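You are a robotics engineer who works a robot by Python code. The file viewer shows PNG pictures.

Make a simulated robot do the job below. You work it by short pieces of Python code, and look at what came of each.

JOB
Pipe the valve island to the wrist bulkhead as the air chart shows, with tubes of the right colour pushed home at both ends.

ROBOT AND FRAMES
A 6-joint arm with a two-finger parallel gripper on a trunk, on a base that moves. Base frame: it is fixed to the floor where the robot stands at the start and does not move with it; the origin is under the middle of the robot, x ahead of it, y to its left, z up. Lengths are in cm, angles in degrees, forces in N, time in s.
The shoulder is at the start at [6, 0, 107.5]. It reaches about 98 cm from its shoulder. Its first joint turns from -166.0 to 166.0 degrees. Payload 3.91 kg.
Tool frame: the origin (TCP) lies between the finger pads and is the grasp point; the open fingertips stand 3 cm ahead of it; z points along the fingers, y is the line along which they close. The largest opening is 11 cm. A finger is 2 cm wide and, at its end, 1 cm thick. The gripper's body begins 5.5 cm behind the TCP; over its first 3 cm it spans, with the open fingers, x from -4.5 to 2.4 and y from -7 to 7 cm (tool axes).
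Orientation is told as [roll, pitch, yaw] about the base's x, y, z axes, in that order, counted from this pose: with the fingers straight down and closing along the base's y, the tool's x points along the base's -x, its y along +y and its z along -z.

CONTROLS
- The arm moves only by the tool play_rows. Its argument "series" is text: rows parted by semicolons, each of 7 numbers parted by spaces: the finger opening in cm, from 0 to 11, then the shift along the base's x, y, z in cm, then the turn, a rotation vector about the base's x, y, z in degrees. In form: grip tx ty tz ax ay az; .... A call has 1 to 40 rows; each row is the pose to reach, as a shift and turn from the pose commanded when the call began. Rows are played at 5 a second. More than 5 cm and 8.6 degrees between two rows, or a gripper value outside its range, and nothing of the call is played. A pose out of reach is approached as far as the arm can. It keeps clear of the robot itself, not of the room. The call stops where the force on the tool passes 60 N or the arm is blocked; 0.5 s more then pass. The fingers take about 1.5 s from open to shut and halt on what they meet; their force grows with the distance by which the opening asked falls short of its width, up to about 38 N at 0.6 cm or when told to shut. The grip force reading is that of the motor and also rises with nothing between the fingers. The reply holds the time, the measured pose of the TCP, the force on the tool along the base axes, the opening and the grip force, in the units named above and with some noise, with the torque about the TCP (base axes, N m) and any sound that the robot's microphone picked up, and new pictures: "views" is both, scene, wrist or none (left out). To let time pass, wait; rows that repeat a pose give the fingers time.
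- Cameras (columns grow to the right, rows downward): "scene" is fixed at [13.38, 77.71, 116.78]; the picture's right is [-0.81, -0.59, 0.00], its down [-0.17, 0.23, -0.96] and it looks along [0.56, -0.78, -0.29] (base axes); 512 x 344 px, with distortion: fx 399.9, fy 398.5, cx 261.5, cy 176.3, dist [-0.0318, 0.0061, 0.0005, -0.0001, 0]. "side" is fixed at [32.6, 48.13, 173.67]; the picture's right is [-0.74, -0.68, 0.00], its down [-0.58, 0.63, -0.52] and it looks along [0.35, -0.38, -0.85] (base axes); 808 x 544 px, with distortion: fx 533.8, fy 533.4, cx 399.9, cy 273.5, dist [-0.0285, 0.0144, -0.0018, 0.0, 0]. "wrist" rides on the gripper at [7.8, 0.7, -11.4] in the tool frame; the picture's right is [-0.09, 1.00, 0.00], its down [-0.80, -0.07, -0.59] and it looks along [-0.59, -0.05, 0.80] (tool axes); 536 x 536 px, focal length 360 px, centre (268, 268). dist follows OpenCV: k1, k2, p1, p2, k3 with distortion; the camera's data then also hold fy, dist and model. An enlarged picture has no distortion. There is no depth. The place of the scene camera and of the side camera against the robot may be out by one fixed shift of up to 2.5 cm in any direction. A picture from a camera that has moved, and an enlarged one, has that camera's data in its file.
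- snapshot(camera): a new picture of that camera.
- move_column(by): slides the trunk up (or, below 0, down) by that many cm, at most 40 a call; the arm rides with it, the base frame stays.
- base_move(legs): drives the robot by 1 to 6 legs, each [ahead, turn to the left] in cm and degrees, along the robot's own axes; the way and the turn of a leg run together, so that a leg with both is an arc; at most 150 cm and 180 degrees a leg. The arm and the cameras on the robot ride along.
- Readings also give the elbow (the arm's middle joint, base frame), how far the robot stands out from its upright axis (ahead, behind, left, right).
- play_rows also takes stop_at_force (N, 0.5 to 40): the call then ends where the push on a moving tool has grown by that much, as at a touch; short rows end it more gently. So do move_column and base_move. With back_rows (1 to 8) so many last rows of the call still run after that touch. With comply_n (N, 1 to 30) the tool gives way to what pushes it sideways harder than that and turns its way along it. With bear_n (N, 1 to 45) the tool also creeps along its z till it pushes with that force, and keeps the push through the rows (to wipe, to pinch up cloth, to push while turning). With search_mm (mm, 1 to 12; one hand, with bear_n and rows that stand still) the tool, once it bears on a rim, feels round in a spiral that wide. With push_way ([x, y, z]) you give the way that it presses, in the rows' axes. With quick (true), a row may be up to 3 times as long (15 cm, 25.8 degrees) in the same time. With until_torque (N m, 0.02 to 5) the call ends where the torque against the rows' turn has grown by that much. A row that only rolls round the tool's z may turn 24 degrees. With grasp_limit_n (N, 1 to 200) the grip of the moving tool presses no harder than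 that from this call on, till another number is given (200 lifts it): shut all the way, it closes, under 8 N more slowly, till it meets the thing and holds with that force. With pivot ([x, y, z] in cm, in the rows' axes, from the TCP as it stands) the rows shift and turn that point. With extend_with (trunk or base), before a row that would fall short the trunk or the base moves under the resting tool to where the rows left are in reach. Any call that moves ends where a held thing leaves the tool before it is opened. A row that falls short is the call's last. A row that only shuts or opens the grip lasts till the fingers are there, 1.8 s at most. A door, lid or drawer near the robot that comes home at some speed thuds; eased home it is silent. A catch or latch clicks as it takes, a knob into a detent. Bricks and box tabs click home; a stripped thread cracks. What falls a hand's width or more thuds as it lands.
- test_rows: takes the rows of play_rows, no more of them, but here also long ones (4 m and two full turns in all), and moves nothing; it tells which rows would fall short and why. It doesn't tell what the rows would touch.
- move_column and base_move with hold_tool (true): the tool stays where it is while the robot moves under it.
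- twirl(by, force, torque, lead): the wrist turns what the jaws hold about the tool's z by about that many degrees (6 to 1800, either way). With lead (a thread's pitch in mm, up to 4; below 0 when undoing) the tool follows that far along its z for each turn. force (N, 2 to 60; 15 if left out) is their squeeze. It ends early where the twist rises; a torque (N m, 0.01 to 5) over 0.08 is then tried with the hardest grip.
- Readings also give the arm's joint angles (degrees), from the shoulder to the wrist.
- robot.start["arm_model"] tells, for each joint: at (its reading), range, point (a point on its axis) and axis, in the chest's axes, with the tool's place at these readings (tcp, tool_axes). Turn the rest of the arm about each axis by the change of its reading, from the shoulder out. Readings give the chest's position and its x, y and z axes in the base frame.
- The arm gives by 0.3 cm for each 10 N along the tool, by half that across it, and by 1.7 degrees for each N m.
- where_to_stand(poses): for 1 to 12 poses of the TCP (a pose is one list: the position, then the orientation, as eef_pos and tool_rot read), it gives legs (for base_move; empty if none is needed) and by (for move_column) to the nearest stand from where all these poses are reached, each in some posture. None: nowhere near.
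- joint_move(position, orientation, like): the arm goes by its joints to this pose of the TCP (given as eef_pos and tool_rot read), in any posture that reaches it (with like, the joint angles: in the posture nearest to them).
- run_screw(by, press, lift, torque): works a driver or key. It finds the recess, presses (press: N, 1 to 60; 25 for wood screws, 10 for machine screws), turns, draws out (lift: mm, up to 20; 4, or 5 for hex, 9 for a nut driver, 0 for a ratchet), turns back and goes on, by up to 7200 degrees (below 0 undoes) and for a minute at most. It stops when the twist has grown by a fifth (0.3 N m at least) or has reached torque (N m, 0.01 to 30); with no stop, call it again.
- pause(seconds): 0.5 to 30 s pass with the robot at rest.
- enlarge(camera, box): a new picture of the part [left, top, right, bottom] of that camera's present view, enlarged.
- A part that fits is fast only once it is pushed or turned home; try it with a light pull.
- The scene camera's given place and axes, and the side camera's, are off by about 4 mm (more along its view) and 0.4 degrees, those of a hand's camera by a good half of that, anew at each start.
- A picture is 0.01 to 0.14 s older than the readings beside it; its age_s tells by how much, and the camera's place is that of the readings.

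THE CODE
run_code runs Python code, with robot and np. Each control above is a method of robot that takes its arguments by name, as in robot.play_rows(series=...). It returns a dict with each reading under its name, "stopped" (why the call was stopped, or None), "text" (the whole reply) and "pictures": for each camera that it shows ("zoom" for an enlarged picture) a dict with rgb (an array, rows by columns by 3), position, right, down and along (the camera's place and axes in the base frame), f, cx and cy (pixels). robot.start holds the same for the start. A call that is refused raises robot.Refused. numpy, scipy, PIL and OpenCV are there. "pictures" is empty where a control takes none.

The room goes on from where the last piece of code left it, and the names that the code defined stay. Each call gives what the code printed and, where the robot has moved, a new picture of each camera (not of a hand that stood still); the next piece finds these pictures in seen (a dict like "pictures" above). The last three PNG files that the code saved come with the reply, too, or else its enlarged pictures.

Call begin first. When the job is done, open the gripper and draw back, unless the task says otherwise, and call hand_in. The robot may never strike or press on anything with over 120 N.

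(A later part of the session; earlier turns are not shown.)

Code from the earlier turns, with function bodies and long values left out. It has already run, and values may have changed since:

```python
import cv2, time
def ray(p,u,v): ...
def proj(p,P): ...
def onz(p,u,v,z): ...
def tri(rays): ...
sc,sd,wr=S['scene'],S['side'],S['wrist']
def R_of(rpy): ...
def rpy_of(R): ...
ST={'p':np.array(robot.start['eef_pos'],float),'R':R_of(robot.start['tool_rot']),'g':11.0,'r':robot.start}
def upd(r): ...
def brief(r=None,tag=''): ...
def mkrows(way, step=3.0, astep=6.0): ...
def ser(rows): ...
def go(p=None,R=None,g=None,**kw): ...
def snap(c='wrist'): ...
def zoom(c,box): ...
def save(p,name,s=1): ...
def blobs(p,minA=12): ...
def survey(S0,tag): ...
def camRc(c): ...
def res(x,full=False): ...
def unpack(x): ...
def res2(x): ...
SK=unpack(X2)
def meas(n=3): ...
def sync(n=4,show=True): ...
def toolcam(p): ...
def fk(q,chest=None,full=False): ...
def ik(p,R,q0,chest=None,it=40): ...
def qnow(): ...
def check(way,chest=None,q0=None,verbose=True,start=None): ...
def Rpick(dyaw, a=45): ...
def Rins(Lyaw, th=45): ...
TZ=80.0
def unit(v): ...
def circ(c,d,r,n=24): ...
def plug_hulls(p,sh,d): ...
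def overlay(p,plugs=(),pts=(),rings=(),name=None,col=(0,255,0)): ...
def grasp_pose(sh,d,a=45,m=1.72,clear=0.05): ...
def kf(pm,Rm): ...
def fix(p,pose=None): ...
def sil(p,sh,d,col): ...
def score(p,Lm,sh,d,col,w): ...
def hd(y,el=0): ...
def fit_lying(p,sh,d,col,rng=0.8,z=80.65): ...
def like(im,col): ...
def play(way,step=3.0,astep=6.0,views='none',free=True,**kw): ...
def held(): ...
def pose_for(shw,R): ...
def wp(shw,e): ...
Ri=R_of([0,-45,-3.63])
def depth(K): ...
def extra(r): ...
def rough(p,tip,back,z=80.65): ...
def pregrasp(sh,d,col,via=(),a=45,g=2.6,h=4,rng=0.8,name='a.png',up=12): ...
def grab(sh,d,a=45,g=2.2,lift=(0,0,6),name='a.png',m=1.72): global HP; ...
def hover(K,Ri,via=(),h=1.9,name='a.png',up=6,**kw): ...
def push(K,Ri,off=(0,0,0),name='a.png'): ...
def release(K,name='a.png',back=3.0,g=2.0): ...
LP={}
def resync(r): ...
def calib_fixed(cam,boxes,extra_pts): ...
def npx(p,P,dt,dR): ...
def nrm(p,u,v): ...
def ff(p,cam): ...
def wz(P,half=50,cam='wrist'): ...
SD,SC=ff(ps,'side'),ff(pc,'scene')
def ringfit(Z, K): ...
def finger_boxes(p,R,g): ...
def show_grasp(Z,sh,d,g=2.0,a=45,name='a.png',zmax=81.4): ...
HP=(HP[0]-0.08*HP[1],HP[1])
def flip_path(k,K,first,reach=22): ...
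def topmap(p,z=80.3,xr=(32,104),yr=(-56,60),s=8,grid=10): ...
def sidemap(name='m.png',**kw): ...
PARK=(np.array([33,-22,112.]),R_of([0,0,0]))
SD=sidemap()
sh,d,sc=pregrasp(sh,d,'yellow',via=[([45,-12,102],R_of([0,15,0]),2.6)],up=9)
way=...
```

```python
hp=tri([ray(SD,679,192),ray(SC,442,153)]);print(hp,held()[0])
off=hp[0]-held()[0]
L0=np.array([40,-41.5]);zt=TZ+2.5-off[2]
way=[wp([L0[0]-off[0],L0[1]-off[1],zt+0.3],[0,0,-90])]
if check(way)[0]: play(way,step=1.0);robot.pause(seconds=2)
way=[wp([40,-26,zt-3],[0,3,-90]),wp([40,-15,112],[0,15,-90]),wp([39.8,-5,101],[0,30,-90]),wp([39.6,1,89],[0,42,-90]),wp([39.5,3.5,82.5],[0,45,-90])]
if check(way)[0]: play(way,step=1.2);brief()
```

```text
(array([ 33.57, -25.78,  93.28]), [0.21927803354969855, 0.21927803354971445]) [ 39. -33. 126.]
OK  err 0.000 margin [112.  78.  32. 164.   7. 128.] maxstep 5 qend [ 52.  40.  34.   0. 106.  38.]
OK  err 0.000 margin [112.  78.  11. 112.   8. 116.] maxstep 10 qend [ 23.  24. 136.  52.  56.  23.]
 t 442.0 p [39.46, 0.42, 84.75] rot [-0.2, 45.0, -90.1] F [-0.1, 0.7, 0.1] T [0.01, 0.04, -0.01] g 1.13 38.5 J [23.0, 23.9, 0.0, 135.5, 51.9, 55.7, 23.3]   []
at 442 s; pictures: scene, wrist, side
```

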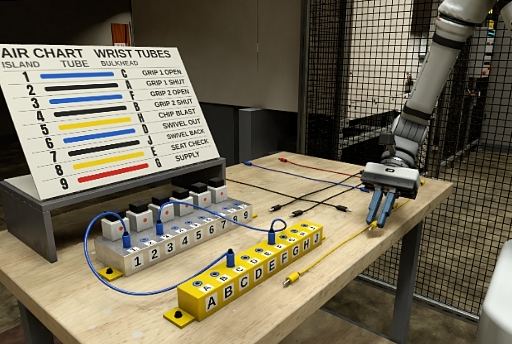

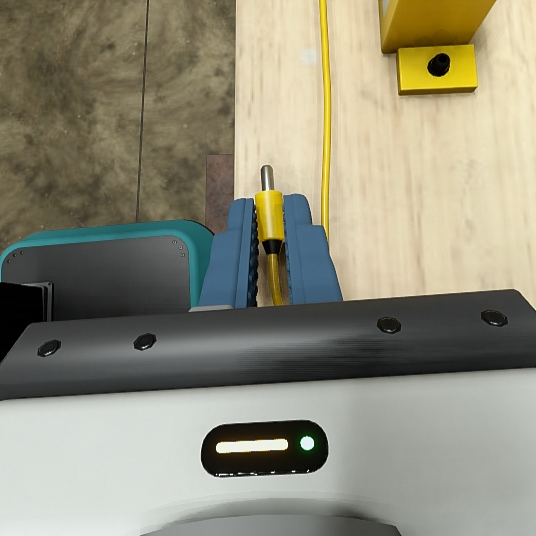

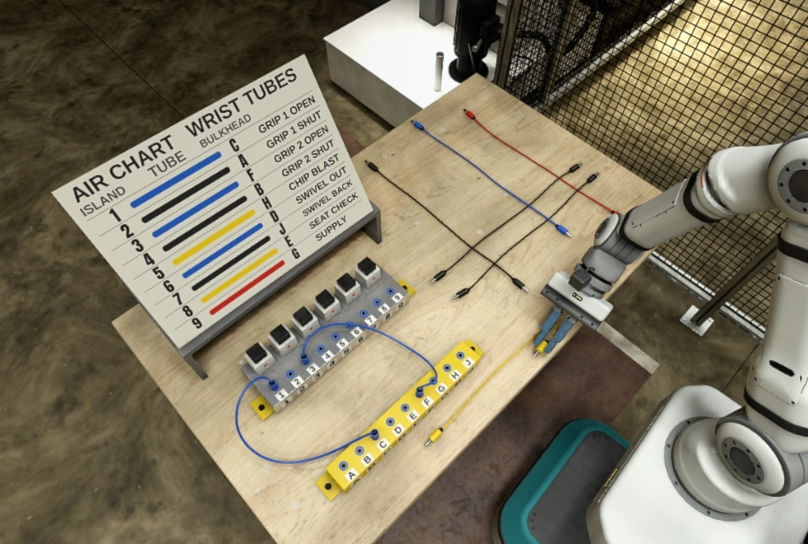

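```python
SD=ff(snap('side'),'side');SC=ff(snap('scene'),'scene')
print(tri([ray(SD,679,192),ray(SC,442,153)]))
save(zoom('scene',[340,150,480,250]),'a.png',1.5)
save(zoom('side',[520,170,720,360]),'b.png')
```

```text
(array([ 37.14, -40.38,  89.97]), [0.46995128153746735, 0.46995128153747306])
at 442 s; pictures: a.png, b.png
```

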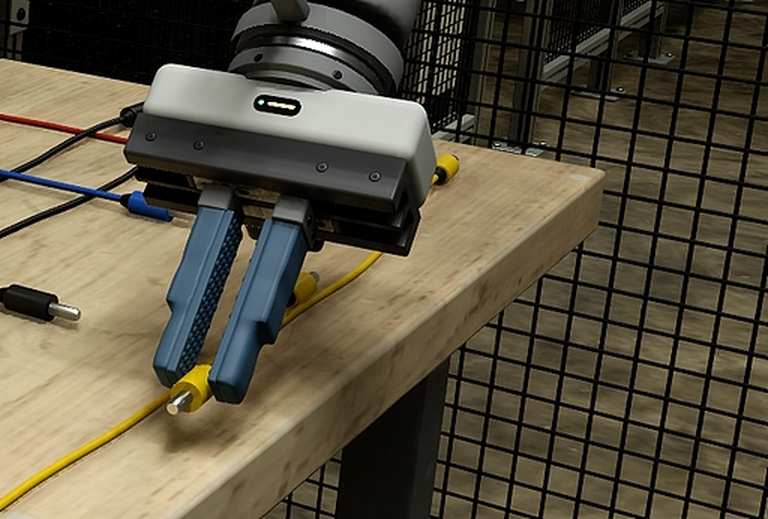

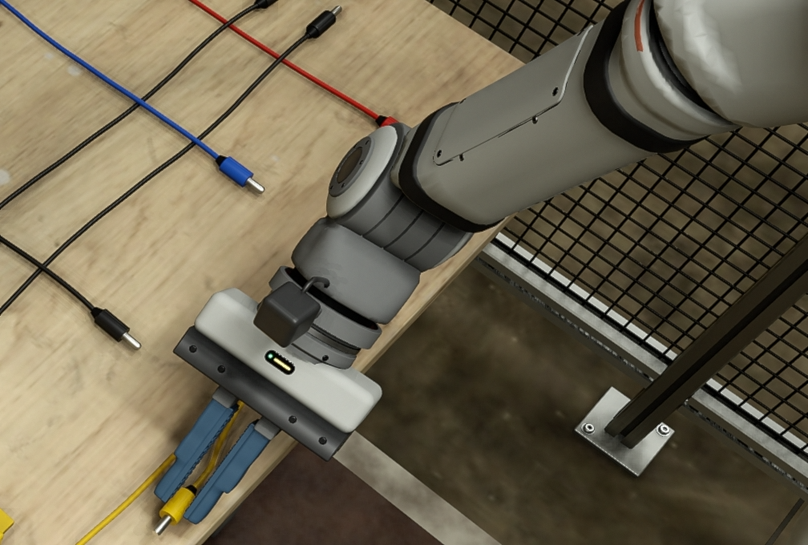

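```python
def putdown(xy,e,g=1.9):
    R=R_of(e)
    r=play([wp([xy[0],xy[1],81.6],R)],step=1.0)
    r=go(pose_for([xy[0],xy[1],80.68],R),step=0.2,stop_at_force=3,free=False);print('down',held()[0],r['wrist_force'])
    pl=held();go(g=g,free=False);go(g=g,free=False);go(ST['p']+[0,0,4],step=0.7)
    return np.array([pl[0][0],pl[0][1],80.65]),pl[1]
LP['y2+']=putdown([39.8,3.5],[0,45,-90])
Z=wz(LP['y2+'][0],70);overlay(Z,[LP['y2+']],name='b.png')
sh,d=LP['b2near']
sh,d,sc=pregrasp(sh,d,'blue',via=[(ST['p']+[0,0,10],None,2.6),([48,-18,100],R_of([0,20,-20]),2.6)],up=9)
```

```text
down [39.8   3.5  80.68] [0.8, -0.5, 0.5]
OK  err 0.000 margin [141.  62.  12. 114.  11. 131.] maxstep 4 qend [ 22.  56.  72. -13.  96. -14.]
fit [ 50.74 -23.65  80.65] [-1.    0.08  0.  ] score 0.73 moved [0.22 0.22 0.  ]
at 452 s; pictures: scene, wrist, side, b.png, a.png
```

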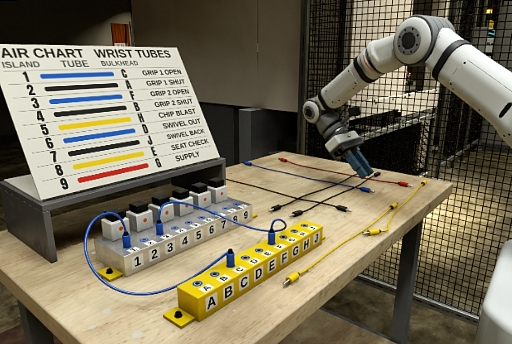

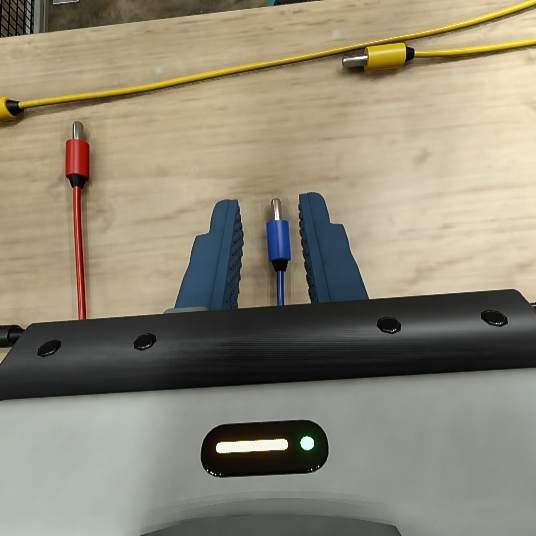

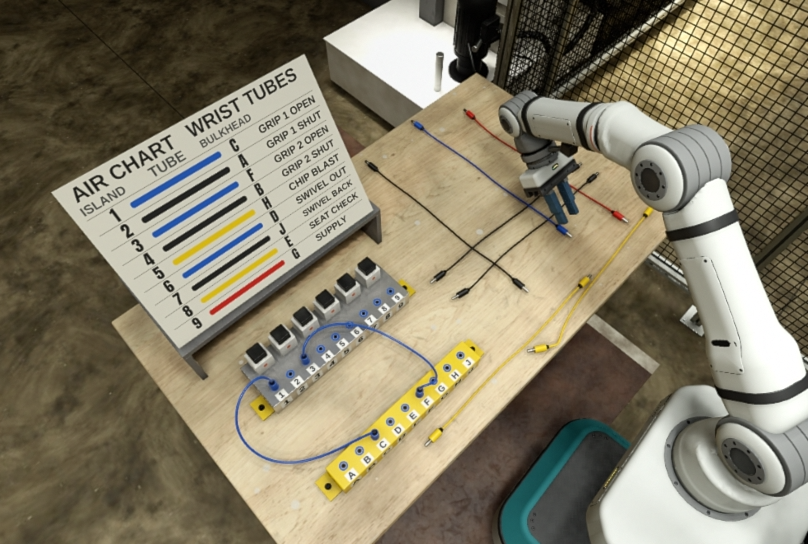

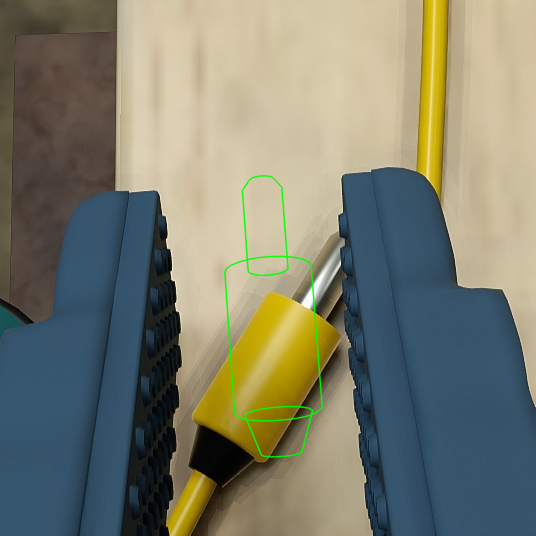

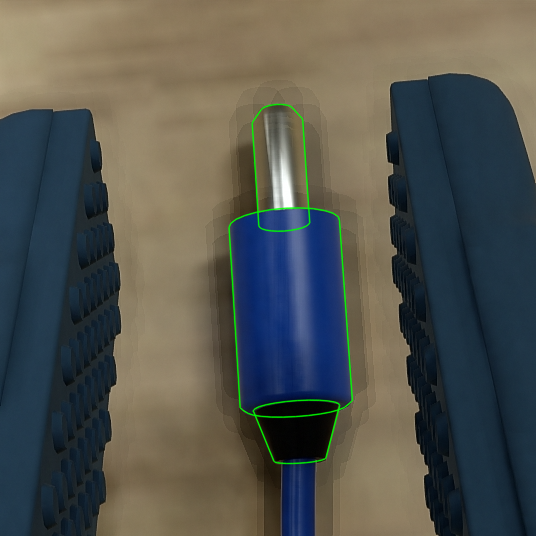

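```python
Z=grab(sh,d,lift=(1,0,8))
way=[wp([56,-23,104],[0,10,0]),wp([58,-22,116],[0,-15,0]),wp([58,-22,124],[0,-15,0]),wp([50,-27,124],[0,-10,-45]),wp([47,-33,123],[0,0,-90])]
if check(way)[0]: play(way,step=1.5);robot.pause(seconds=4);brief()
```

```text
grip 1.15 38.1 [0.2, 0.2, -0.1]
lifted 1.15 [0.1, -0.8, -1.3] None (array([0.68, 0.  , 3.81]), array([0.71, 0.  , 0.71]))
OK  err 0.000 margin [124.  67.  50. 152.   9. 122.] maxstep 5 qend [ 40.  22.  52.   0. 106.  50.]
 t 468.5 p [47.07, -33.72, 126.83] rot [-0.1, -0.4, -90.0] F [0.1, -0.8, -0.8] T [0.01, 0.06, 0.01] g 1.15 38.1 J [39.3, 22.3, 0.0, 50.9, -0.3, 106.7, 50.6]   []
at 473 s; pictures: scene, wrist, side, a.png
```

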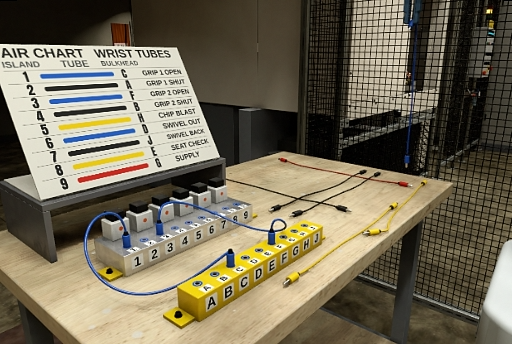

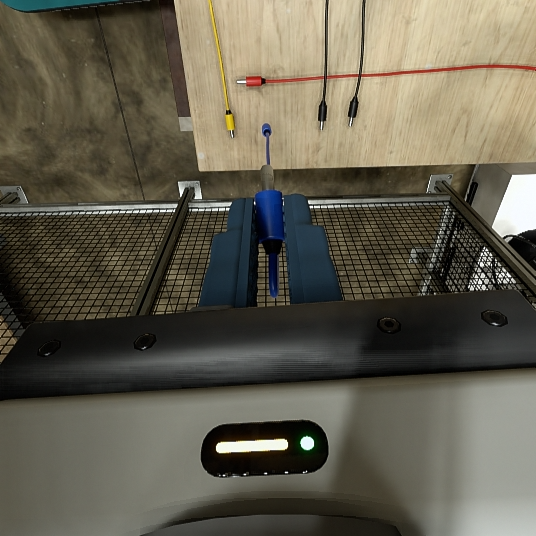

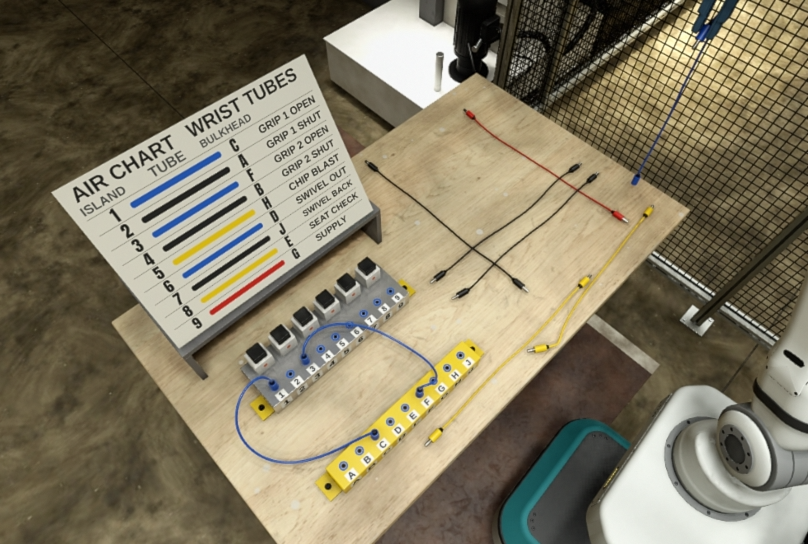

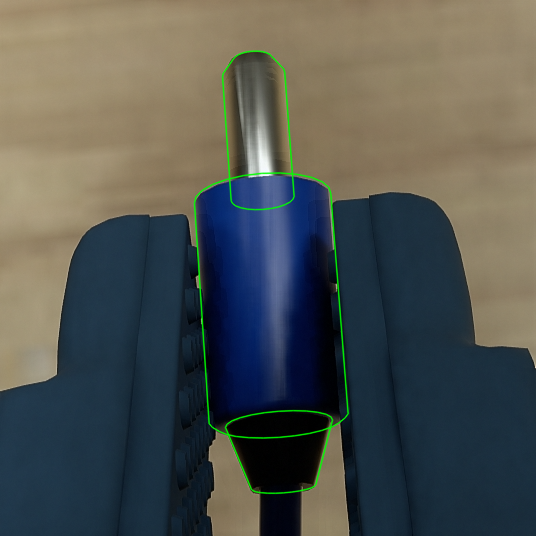

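```python
PW=fix(snap());hp=tri([ray(PW,266.5,130),ray(SC,407,161),ray(SD,635,180)]);print(hp,held()[0])
off=hp[0]-held()[0];print(off)
assert abs(off[0])<2 and -9<off[1]<-4 and -40<off[2]<-34
L0=np.array([47.5,-42]);zt=TZ+2.5-off[2]
way=[wp([L0[0]-off[0],L0[1]-off[1],zt+0.3],[0,0,-90])]
if check(way)[0]: play(way,step=1.0);robot.pause(seconds=2)
way=[wp([47,-27,zt-2],[0,3,-88]),wp([46.5,-15,112],[0,15,-88]),wp([46,-5,101],[0,30,-88]),wp([45.6,1,89],[0,42,-88]),wp([45.4,3.3,82.5],[0,45,-88])]
if check(way)[0]:
    play(way,step=1.2);brief()
    LP['b2+']=putdown([45.4,3.5],[0,45,-88])
    play([(ST['p']+[0,0,12],None,None),(*PARK,None)])
    _=sidemap()
```

```text
(array([ 46.17, -40.31,  86.43]), [0.2206571125387202, 0.23116428348372456, 0.23910487406728542]) [ 47.01 -33.01 123.  ]
[ -0.84  -7.3  -36.57]
OK  err 0.000 margin [124.  94.  49. 164.   8. 121.] maxstep 2 qend [ 40.  24.  55.   0. 101.  50.]
OK  err 0.000 margin [124.  89.  22. 114.  14. 113.] maxstep 5 qend [ 20.  29. 125.  50.  59.  29.]
 t 486.7 p [45.64, 0.12, 84.73] rot [0.0, 45.0, -87.9] F [-0.4, -0.2, 0.0] T [-0.05, 0.0, 0.0] g 1.15 37.8 J [19.8, 28.9, 0.0, 124.8, 50.1, 58.9, 28.7]   []
down [45.4   3.5  80.68] [1.1, 0.3, 0.3]
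at 497 s; pictures: scene, wrist, side, m.png
```

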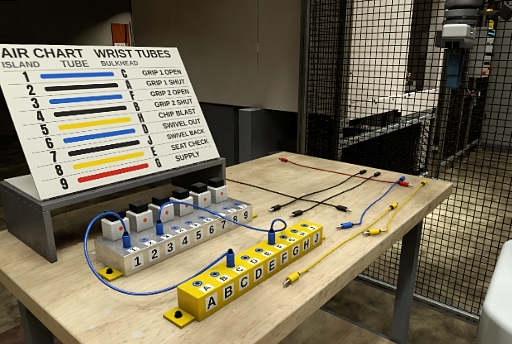

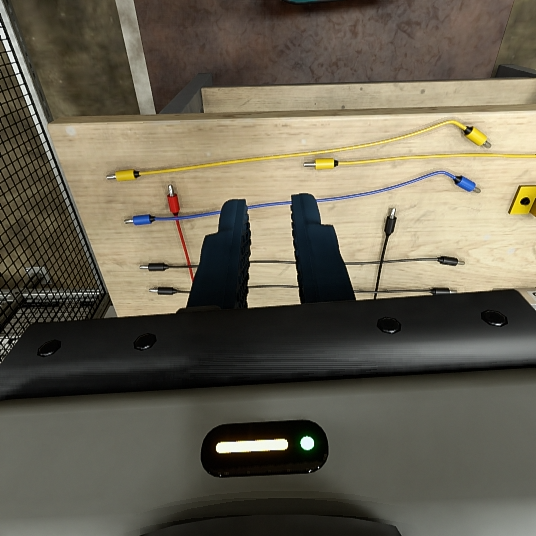

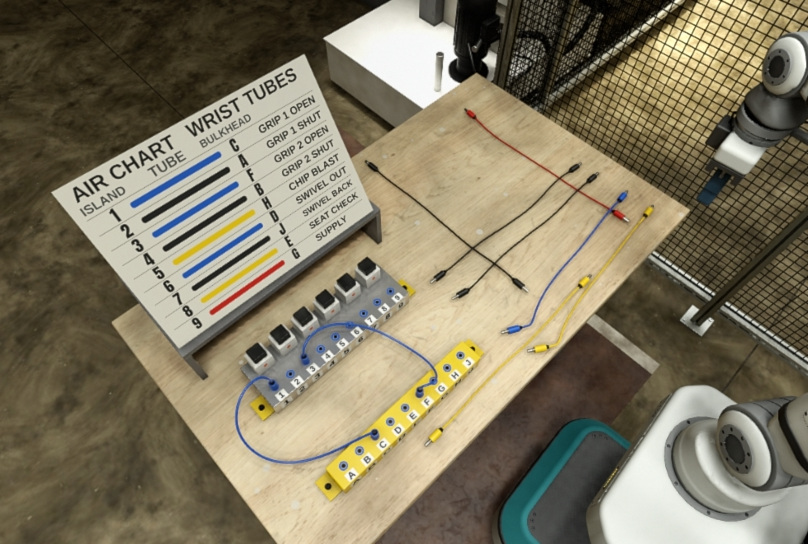

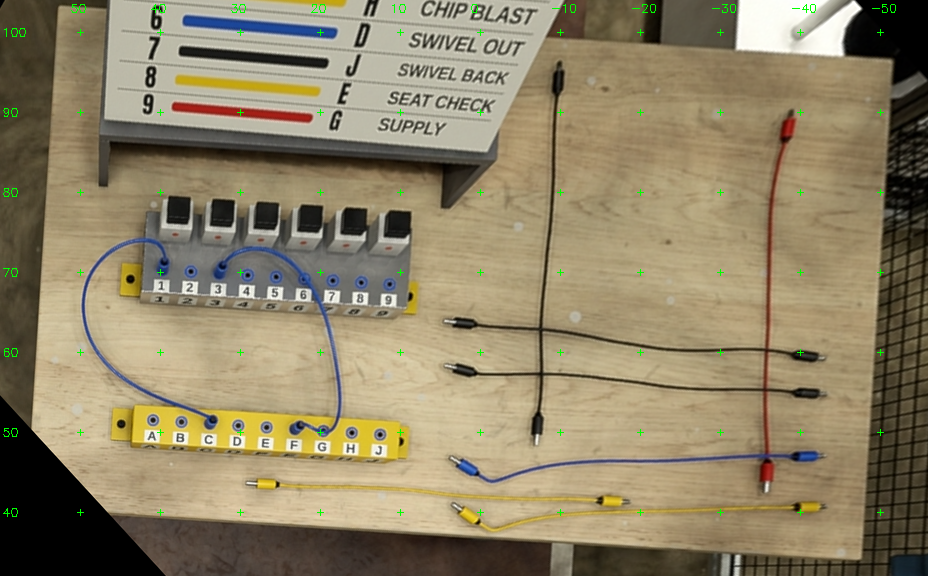

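```python
sh,d=np.array([63.9,3.3,80.65]),unit([0.1,1,0])
sh,d,sc=pregrasp(sh,d,'black',via=[([55,-8,102],R_of([0,15,-50]),2.6)],up=9,rng=1.0)
```

```text
OK  err 0.000 margin [125.  73.  35. 112.  37. 117.] maxstep 7 qend [14. 45. 95. 52. 62. 46.]
fit [63.37  3.59 80.65] [0.12 0.99 0.  ] score 0.28 moved [-0.53  0.29  0.  ]
at 501 s; pictures: scene, wrist, side, a.png
```

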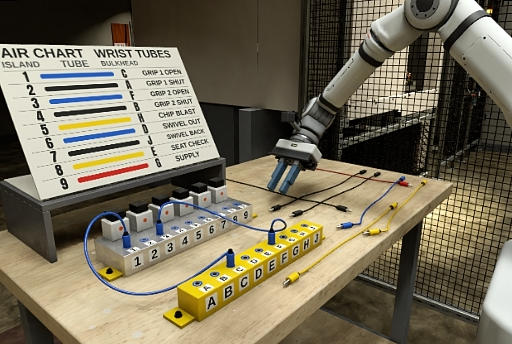

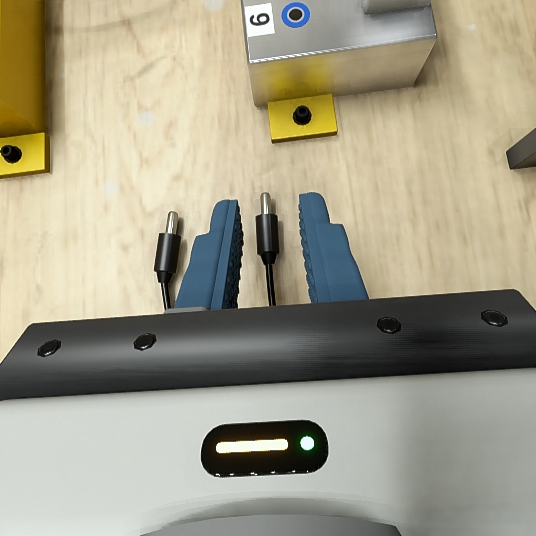

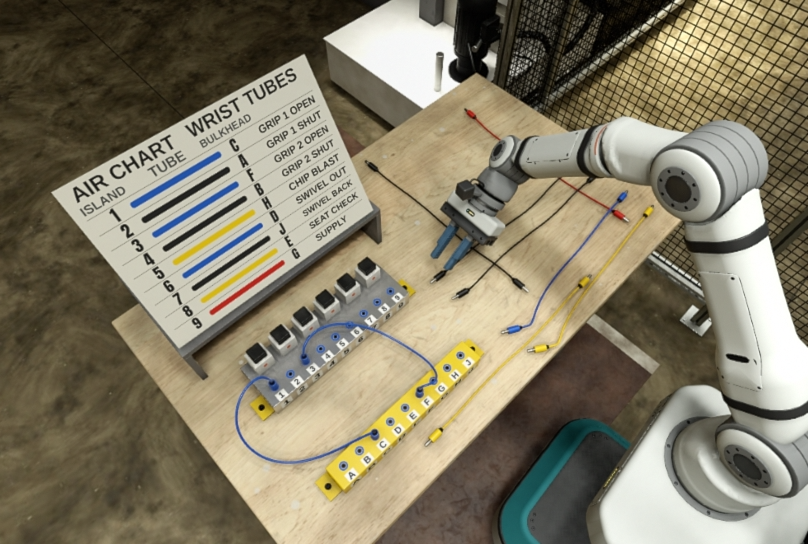

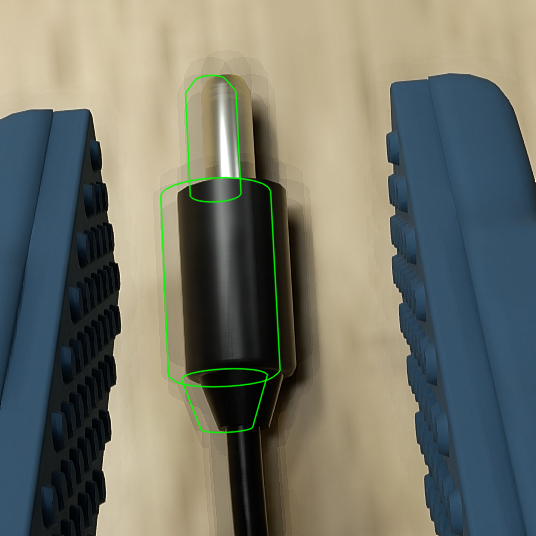

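```python
def sil(p,sh,d,col):
    if col=='black':
        n=unit(np.cross(d,sh-p['position']));body=np.vstack([circ(sh,d,0.65),circ(sh-2.15*d,d,0.65)])
        body=body-np.outer(((body-sh)@n)*0.17,n);h=cv2.convexHull(proj(p,body).astype(np.float32))[:,0].astype(float)
    else: h=plug_hulls(p,sh,d)[0].astype(float)
    c=h.mean(0)
    h2=np.vstack([h,h[:1]]);seg=np.diff(h2,axis=0);l=np.linalg.norm(seg,axis=1);cum=np.r_[0,np.cumsum(l)]
    s=np.linspace(0,cum[-1],160,endpoint=False);i=np.clip(np.searchsorted(cum,s,side='right')-1,0,len(l)-1)
    P=h2[i]+seg[i]*((s-cum[i])/np.maximum(l[i],1e-9))[:,None];n=np.stack([seg[i,1],-seg[i,0]],1)/np.maximum(l[i],1e-9)[:,None]
    n*=np.sign(((P-c)*n).sum(1))[:,None]
    return P,n
Z=wz(sh-0.7*d,55);sh,d,sc=fit_lying(Z,sh,d,'black');print(sh,d,sc)
o=overlay(Z,[(sh,d)]);L=like(Z['rgb'],'black');save(np.hstack([o,np.dstack([(L*255).astype(np.uint8)]*3)]),'a.png')
```

```text
[63.48  3.57 80.65] [0.12 0.99 0.  ] 0.3297896087169647
at 501 s; pictures: a.png
```

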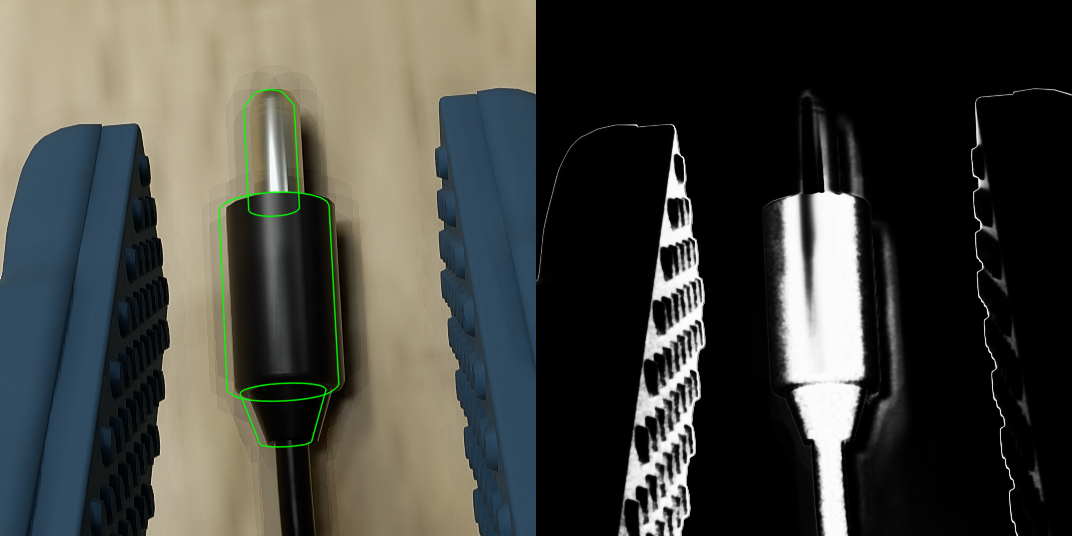

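```python
sh=sh+np.array([0.06,0,0])
Z=grab(sh,d,lift=(0,-2,8))
Rq=R_of([0,-45,-35])
way=[wp([62,-10,102],[0,10,-75]),wp([60,-22,114],[0,-20,-60]),wp([60,-22,121],[0,-35,-50]),wp([55,-5,121],Rq),wp([51.5,11,120],Rq)]
if check(way)[0]: play(way,step=1.5);robot.pause(seconds=4);brief()
```

```text
grip 1.18 38.0 [0.3, -0.8, 0.2]
lifted 1.18 [0.3, -0.2, -0.9] None (array([0.68, 0.  , 3.81]), array([0.71, 0.  , 0.71]))
OK  err 0.000 margin [131.  76.  44. 115.  34.  94.] maxstep 4 qend [-33.  -5. 101. -44.  71.  78.]
 t 519.4 p [49.69, 12.33, 123.31] rot [-0.1, -44.7, -34.9] F [0.3, 0.2, 0.0] T [0.03, -0.02, 0.0] g 1.18 38.0 J [-33.0, -4.4, 0.0, 100.0, -43.8, 70.6, 77.9]   []
at 524 s; pictures: scene, wrist, side, a.png
```

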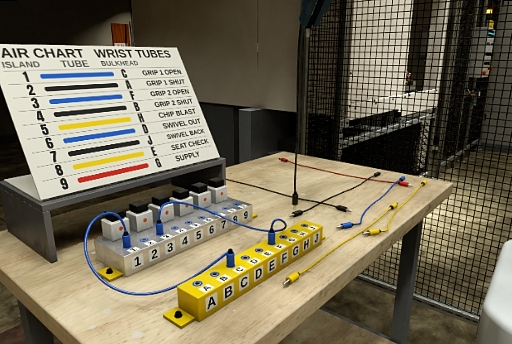

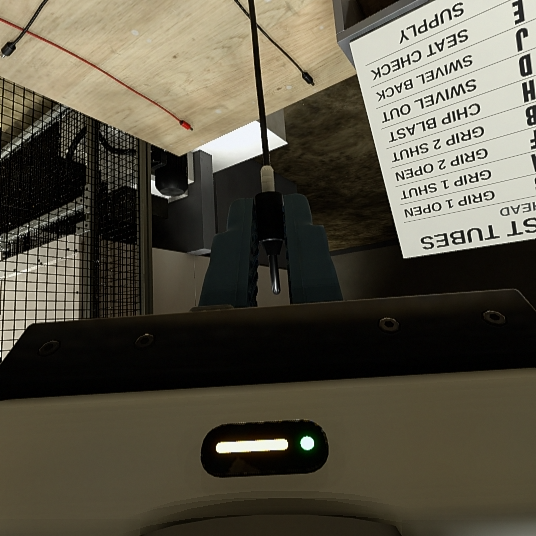

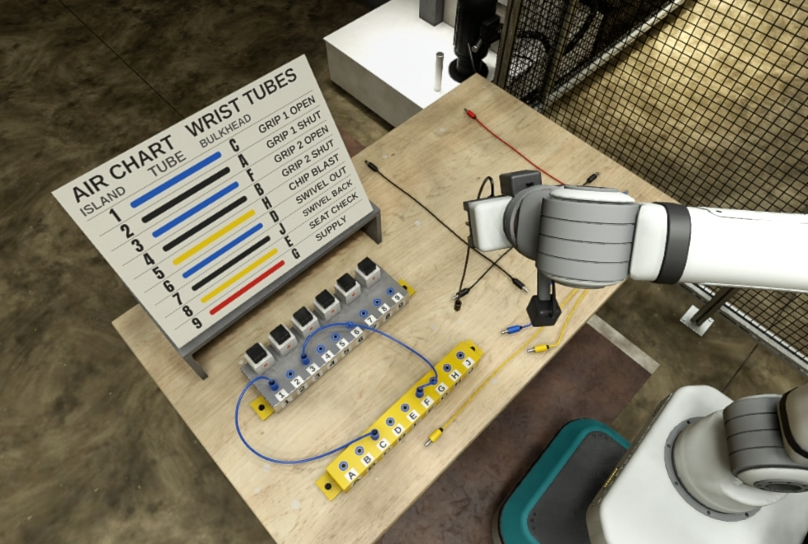

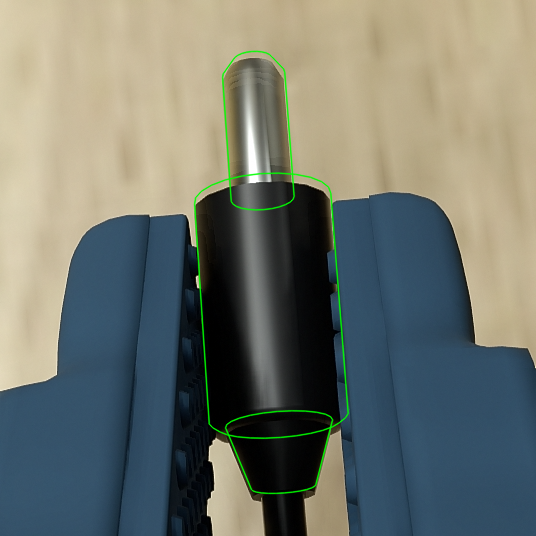

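```python
HP=(HP[0]-0.08*HP[1],HP[1])
hp=tri([ray(SC,295,199),ray(SD,458,305)]);off=hp[0]-held()[0];print(hp,off)
assert abs(off[0])<7 and -9<off[1]<0 and -40<off[2]<-30
def layout(K,L0,off,Rq_yaw=-35):
    zt=TZ+2.5-off[2];s=SK[K];p0=np.array([L0[0]-off[0],L0[1]-off[1],zt+0.3])
    way=[wp(p0,[0,-45,Rq_yaw])]
    assert check(way)[0];play(way,step=1.0);robot.pause(seconds=1.5)
    e=s+[-0.5,-0.5,6];way=[]
    for t,hz in [(0.27,0.9),(0.56,0.68),(0.8,0.35),(1,0)]:
        q=p0+(e-p0)*t;q[2]=e[2]+(p0[2]-e[2])*hz;way.append(wp(q,[0,-45,Rq_yaw+(-3.63-Rq_yaw)*t]))
    assert check(way+[wp(SK[K],Ri)])[0];play(way,step=1.5);brief()
K='2'
layout(K,(52,3.5),off)
Z=hover(K,Ri);print(ringfit(Z,K))
```

```text
(array([55.04,  7.57, 86.27]), [0.02348552471337149, 0.02348552471338381]) [  3.55  -3.43 -33.82]
OK  err 0.000 margin [131.  73.  35. 119.  44.  92.] maxstep 3 qend [-30. -11. 112. -45.  65.  80.]
OK  err 0.000 margin [124.  73.  35.  92.  50.  69.] maxstep 3 qend [-40.  43.  91. -72.  31. 103.]
 t 534.0 p [65.78, 36.33, 93.06] rot [-0.3, -45.1, -3.4] F [-0.4, 0.2, 0.1] T [-0.03, -0.01, -0.04] g 1.18 38.4 J [-39.5, 36.9, 0.0, 90.8, -63.4, 32.9, 92.5]   []
OK  err 0.000 margin [124.  75.  56.  90.  82.  67.] maxstep 3 qend [-40.  43.  91. -74.  30. 105.]
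 t 537.1 p [66.32, 36.82, 88.89] rot [-0.3, -45.0, -3.5] F [-0.5, 0.0, -0.1] T [0.0, -0.02, -0.01] g 1.18 37.6 J [-39.6, 41.0, 0.0, 90.6, -69.0, 31.4, 99.2]   []
(np.float32(0.9820886), np.float64(-0.0202297208712313), np.float64(0.0))
at 538 s; pictures: scene, wrist, side, a.png
```

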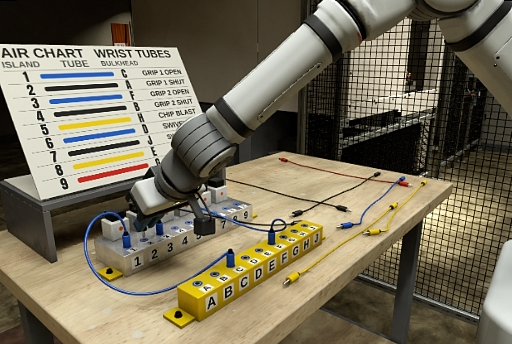

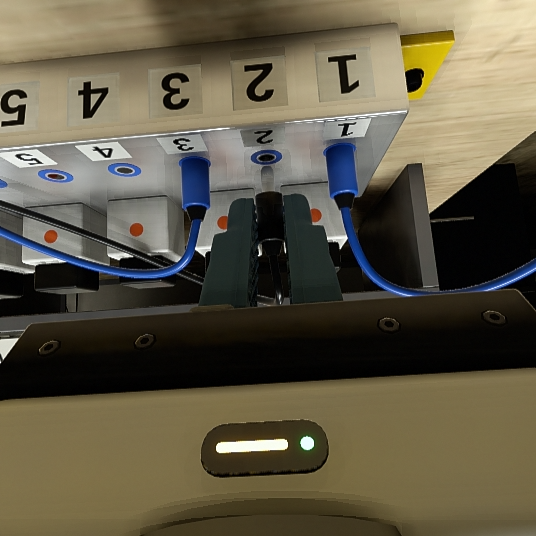

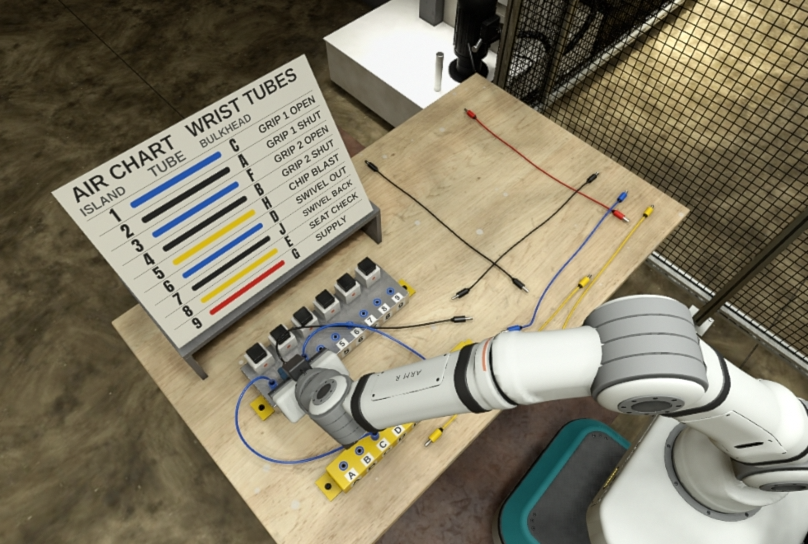

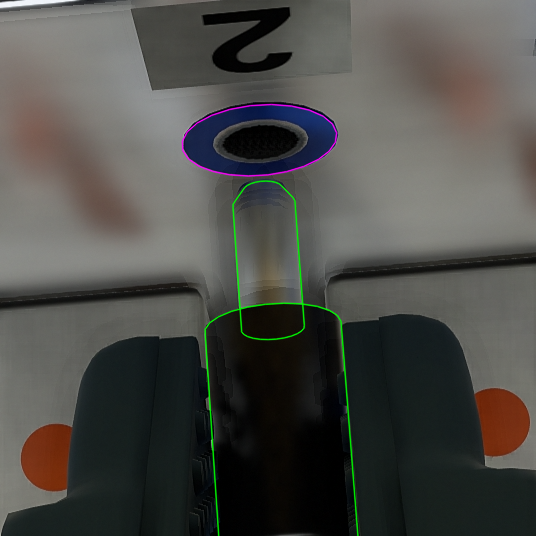

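```python
if push(K,Ri):
    release(K,'b.png')
    way=[([58,20,106],R_of([0,0,0]),6),([56,8,102],R_of([0,0,0]),11)]
    if check(way)[0]: play(way)
```

```text
0.80 [ 0.03 -0.02  1.06] [-0.2, -1.4, 3.1] None []
 0.20 [-0.03 -0.02  0.54] [-0.2, -0.6, 5.7] None []
 -0.30 [-0.04  0.1   0.43] [-0.4, -2.0, 13.1] None []
 -0.70 [ 0.01 -0.01 -0.03] [0.3, -1.5, 12.0] None ['heard: snap']
 -1.00 [-0.   -0.02 -0.04] [1.5, -1.9, 19.1] None []
 0.24 [-0.05  0.09  0.  ] [-0.9, -0.1, -5.7] None []
 -0.74 [-0.01  0.01  0.03] [-0.4, -1.5, 12.2] None []
 -0.09 [-0.    0.03  0.02] [0.5, -1.3, 1.7] None []
snap True moved in pull 0.05
 t 556.8 p [62.57, 37.04, 102.54] rot [0.0, -45.2, -3.6] F [0.1, -0.9, -0.3] T [-0.04, 0.0, 0.02] g 1.96 0.0 J [-42.1, 28.1, 0.0, 89.8, -52.5, 39.9, 80.8]   []
OK  err 0.000 margin [122.  90.  49. 112.  41.  91.] maxstep 8 qend [-9. 17. 98. -0. 65.  9.]
at 560 s; pictures: scene, wrist, side, a.png, b.png
```

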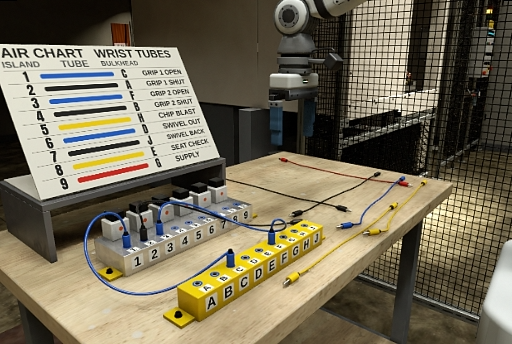

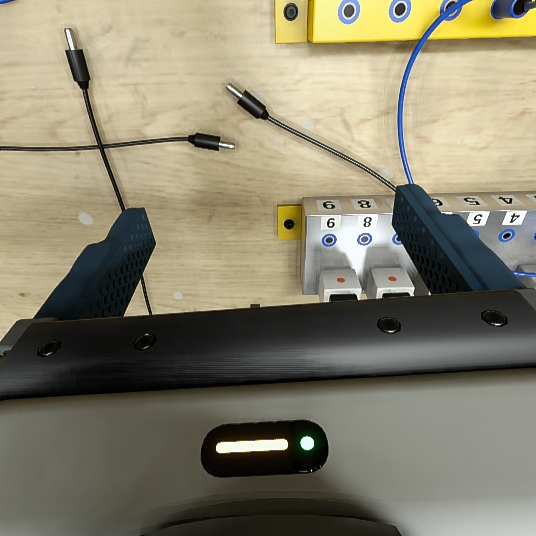

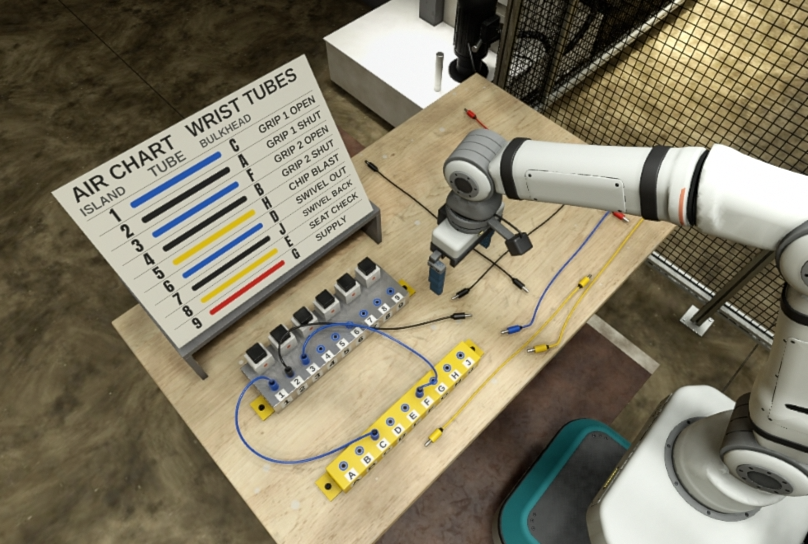

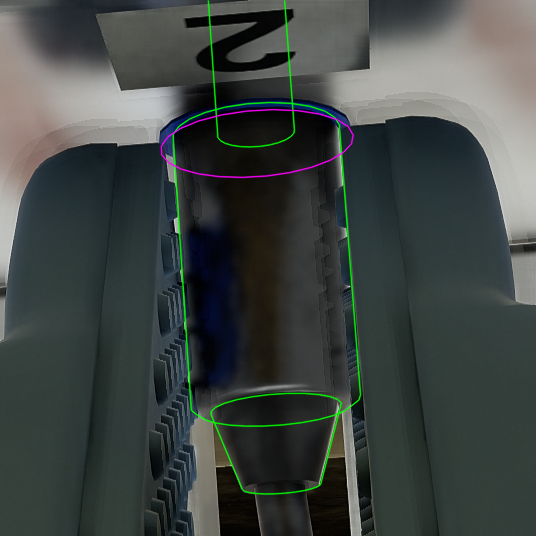

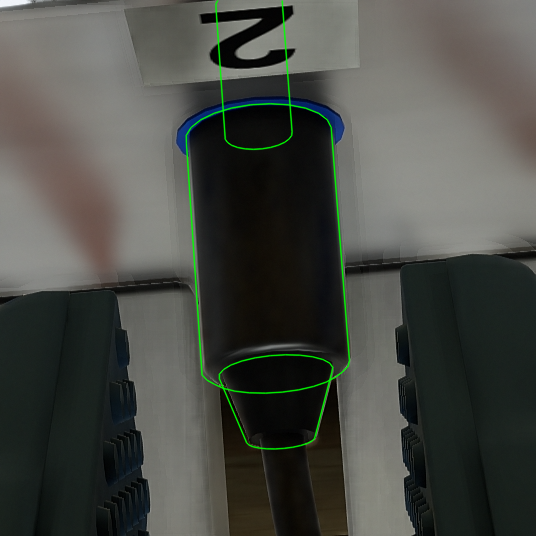

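```python
def sil(p,sh,d,col):
    if col=='black':
        n=unit(np.cross(d,sh-p['position']));body=np.vstack([circ(sh,d,0.65),circ(sh-2.15*d,d,0.65)])
        body=body-np.outer(((body-sh)@n)*0.26,n);h=cv2.convexHull(proj(p,body).astype(np.float32))[:,0].astype(float)
    else: h=plug_hulls(p,sh,d)[0].astype(float)
    c=h.mean(0)
    h2=np.vstack([h,h[:1]]);seg=np.diff(h2,axis=0);l=np.linalg.norm(seg,axis=1);cum=np.r_[0,np.cumsum(l)]
    s=np.linspace(0,cum[-1],160,endpoint=False);i=np.clip(np.searchsorted(cum,s,side='right')-1,0,len(l)-1)
    P=h2[i]+seg[i]*((s-cum[i])/np.maximum(l[i],1e-9))[:,None];n=np.stack([seg[i,1],-seg[i,0]],1)/np.maximum(l[i],1e-9)[:,None]
    n*=np.sign(((P-c)*n).sum(1))[:,None]
    return P,n
PW=fix(snap());sh,d=rough(PW,(226.5,84),(267,116));print(sh,d)
Z2=wz(sh-1.5*d,20,'scene');overlay(Z2,[(sh,d)],name='b.png')
sh,d,sc=pregrasp(sh,d,'black',g=2.4)
```

```text
[54.16  5.84 80.65] [-0.67 -0.74  0.  ]
OK  err 0.000 margin [147.  67.  49. 143.  16. 146.] maxstep 3 qend [-17.  51.  83. -21.  88. -22.]
fit [54.19  5.83 80.65] [-0.73 -0.68  0.  ] score 0.32 moved [ 0.03 -0.01  0.  ]
at 563 s; pictures: scene, wrist, side, b.png, a.png
```

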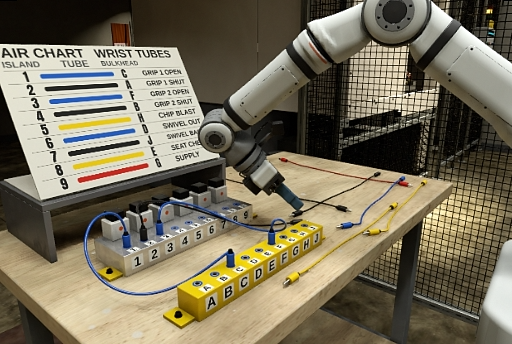

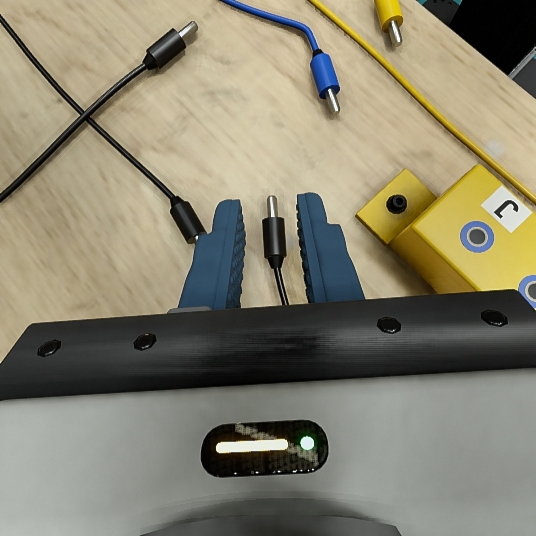

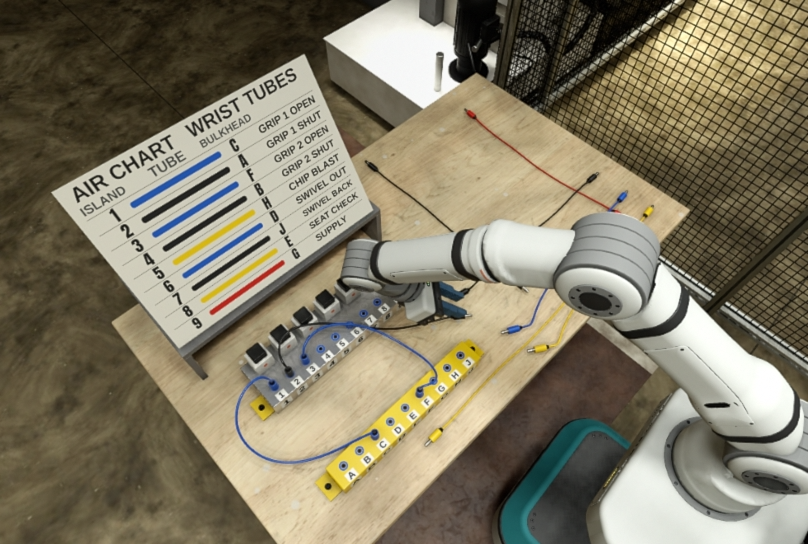

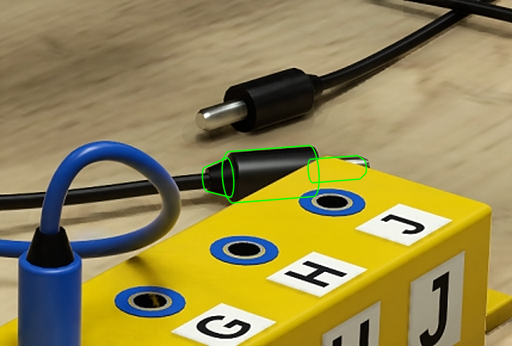

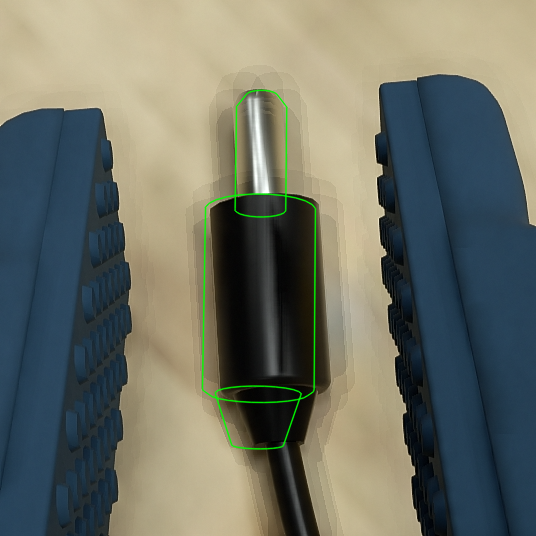

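```python
def reaxis(Z,sh,a,b,z=80.65):
    A=onz(Z,*a,z);B=onz(Z,*b,z);d=unit(A-B);return B+d*((sh-B)@d),d
LASTZ=None
Zp=wz(np.array([54.16,5.84,80.65])-0.7*unit([-0.67,-0.74,0]),55)
sh,d=reaxis(Zp,sh,(261.5,130),(282,440));print(sh,d);overlay(Zp,[(sh,d)],name='b.png')
Z=grab(sh,d,g=2.1,lift=(0,1,8))
```

```text
[54.13  5.89 80.65] [-0.68 -0.74  0.  ]
grip 1.16 38.3 [0.0, -0.6, -0.1]
lifted 1.16 [0.4, -0.6, -0.3] None (array([0.68, 0.  , 3.81]), array([0.71, 0.  , 0.71]))
at 569 s; pictures: scene, wrist, side, b.png, a.png
```

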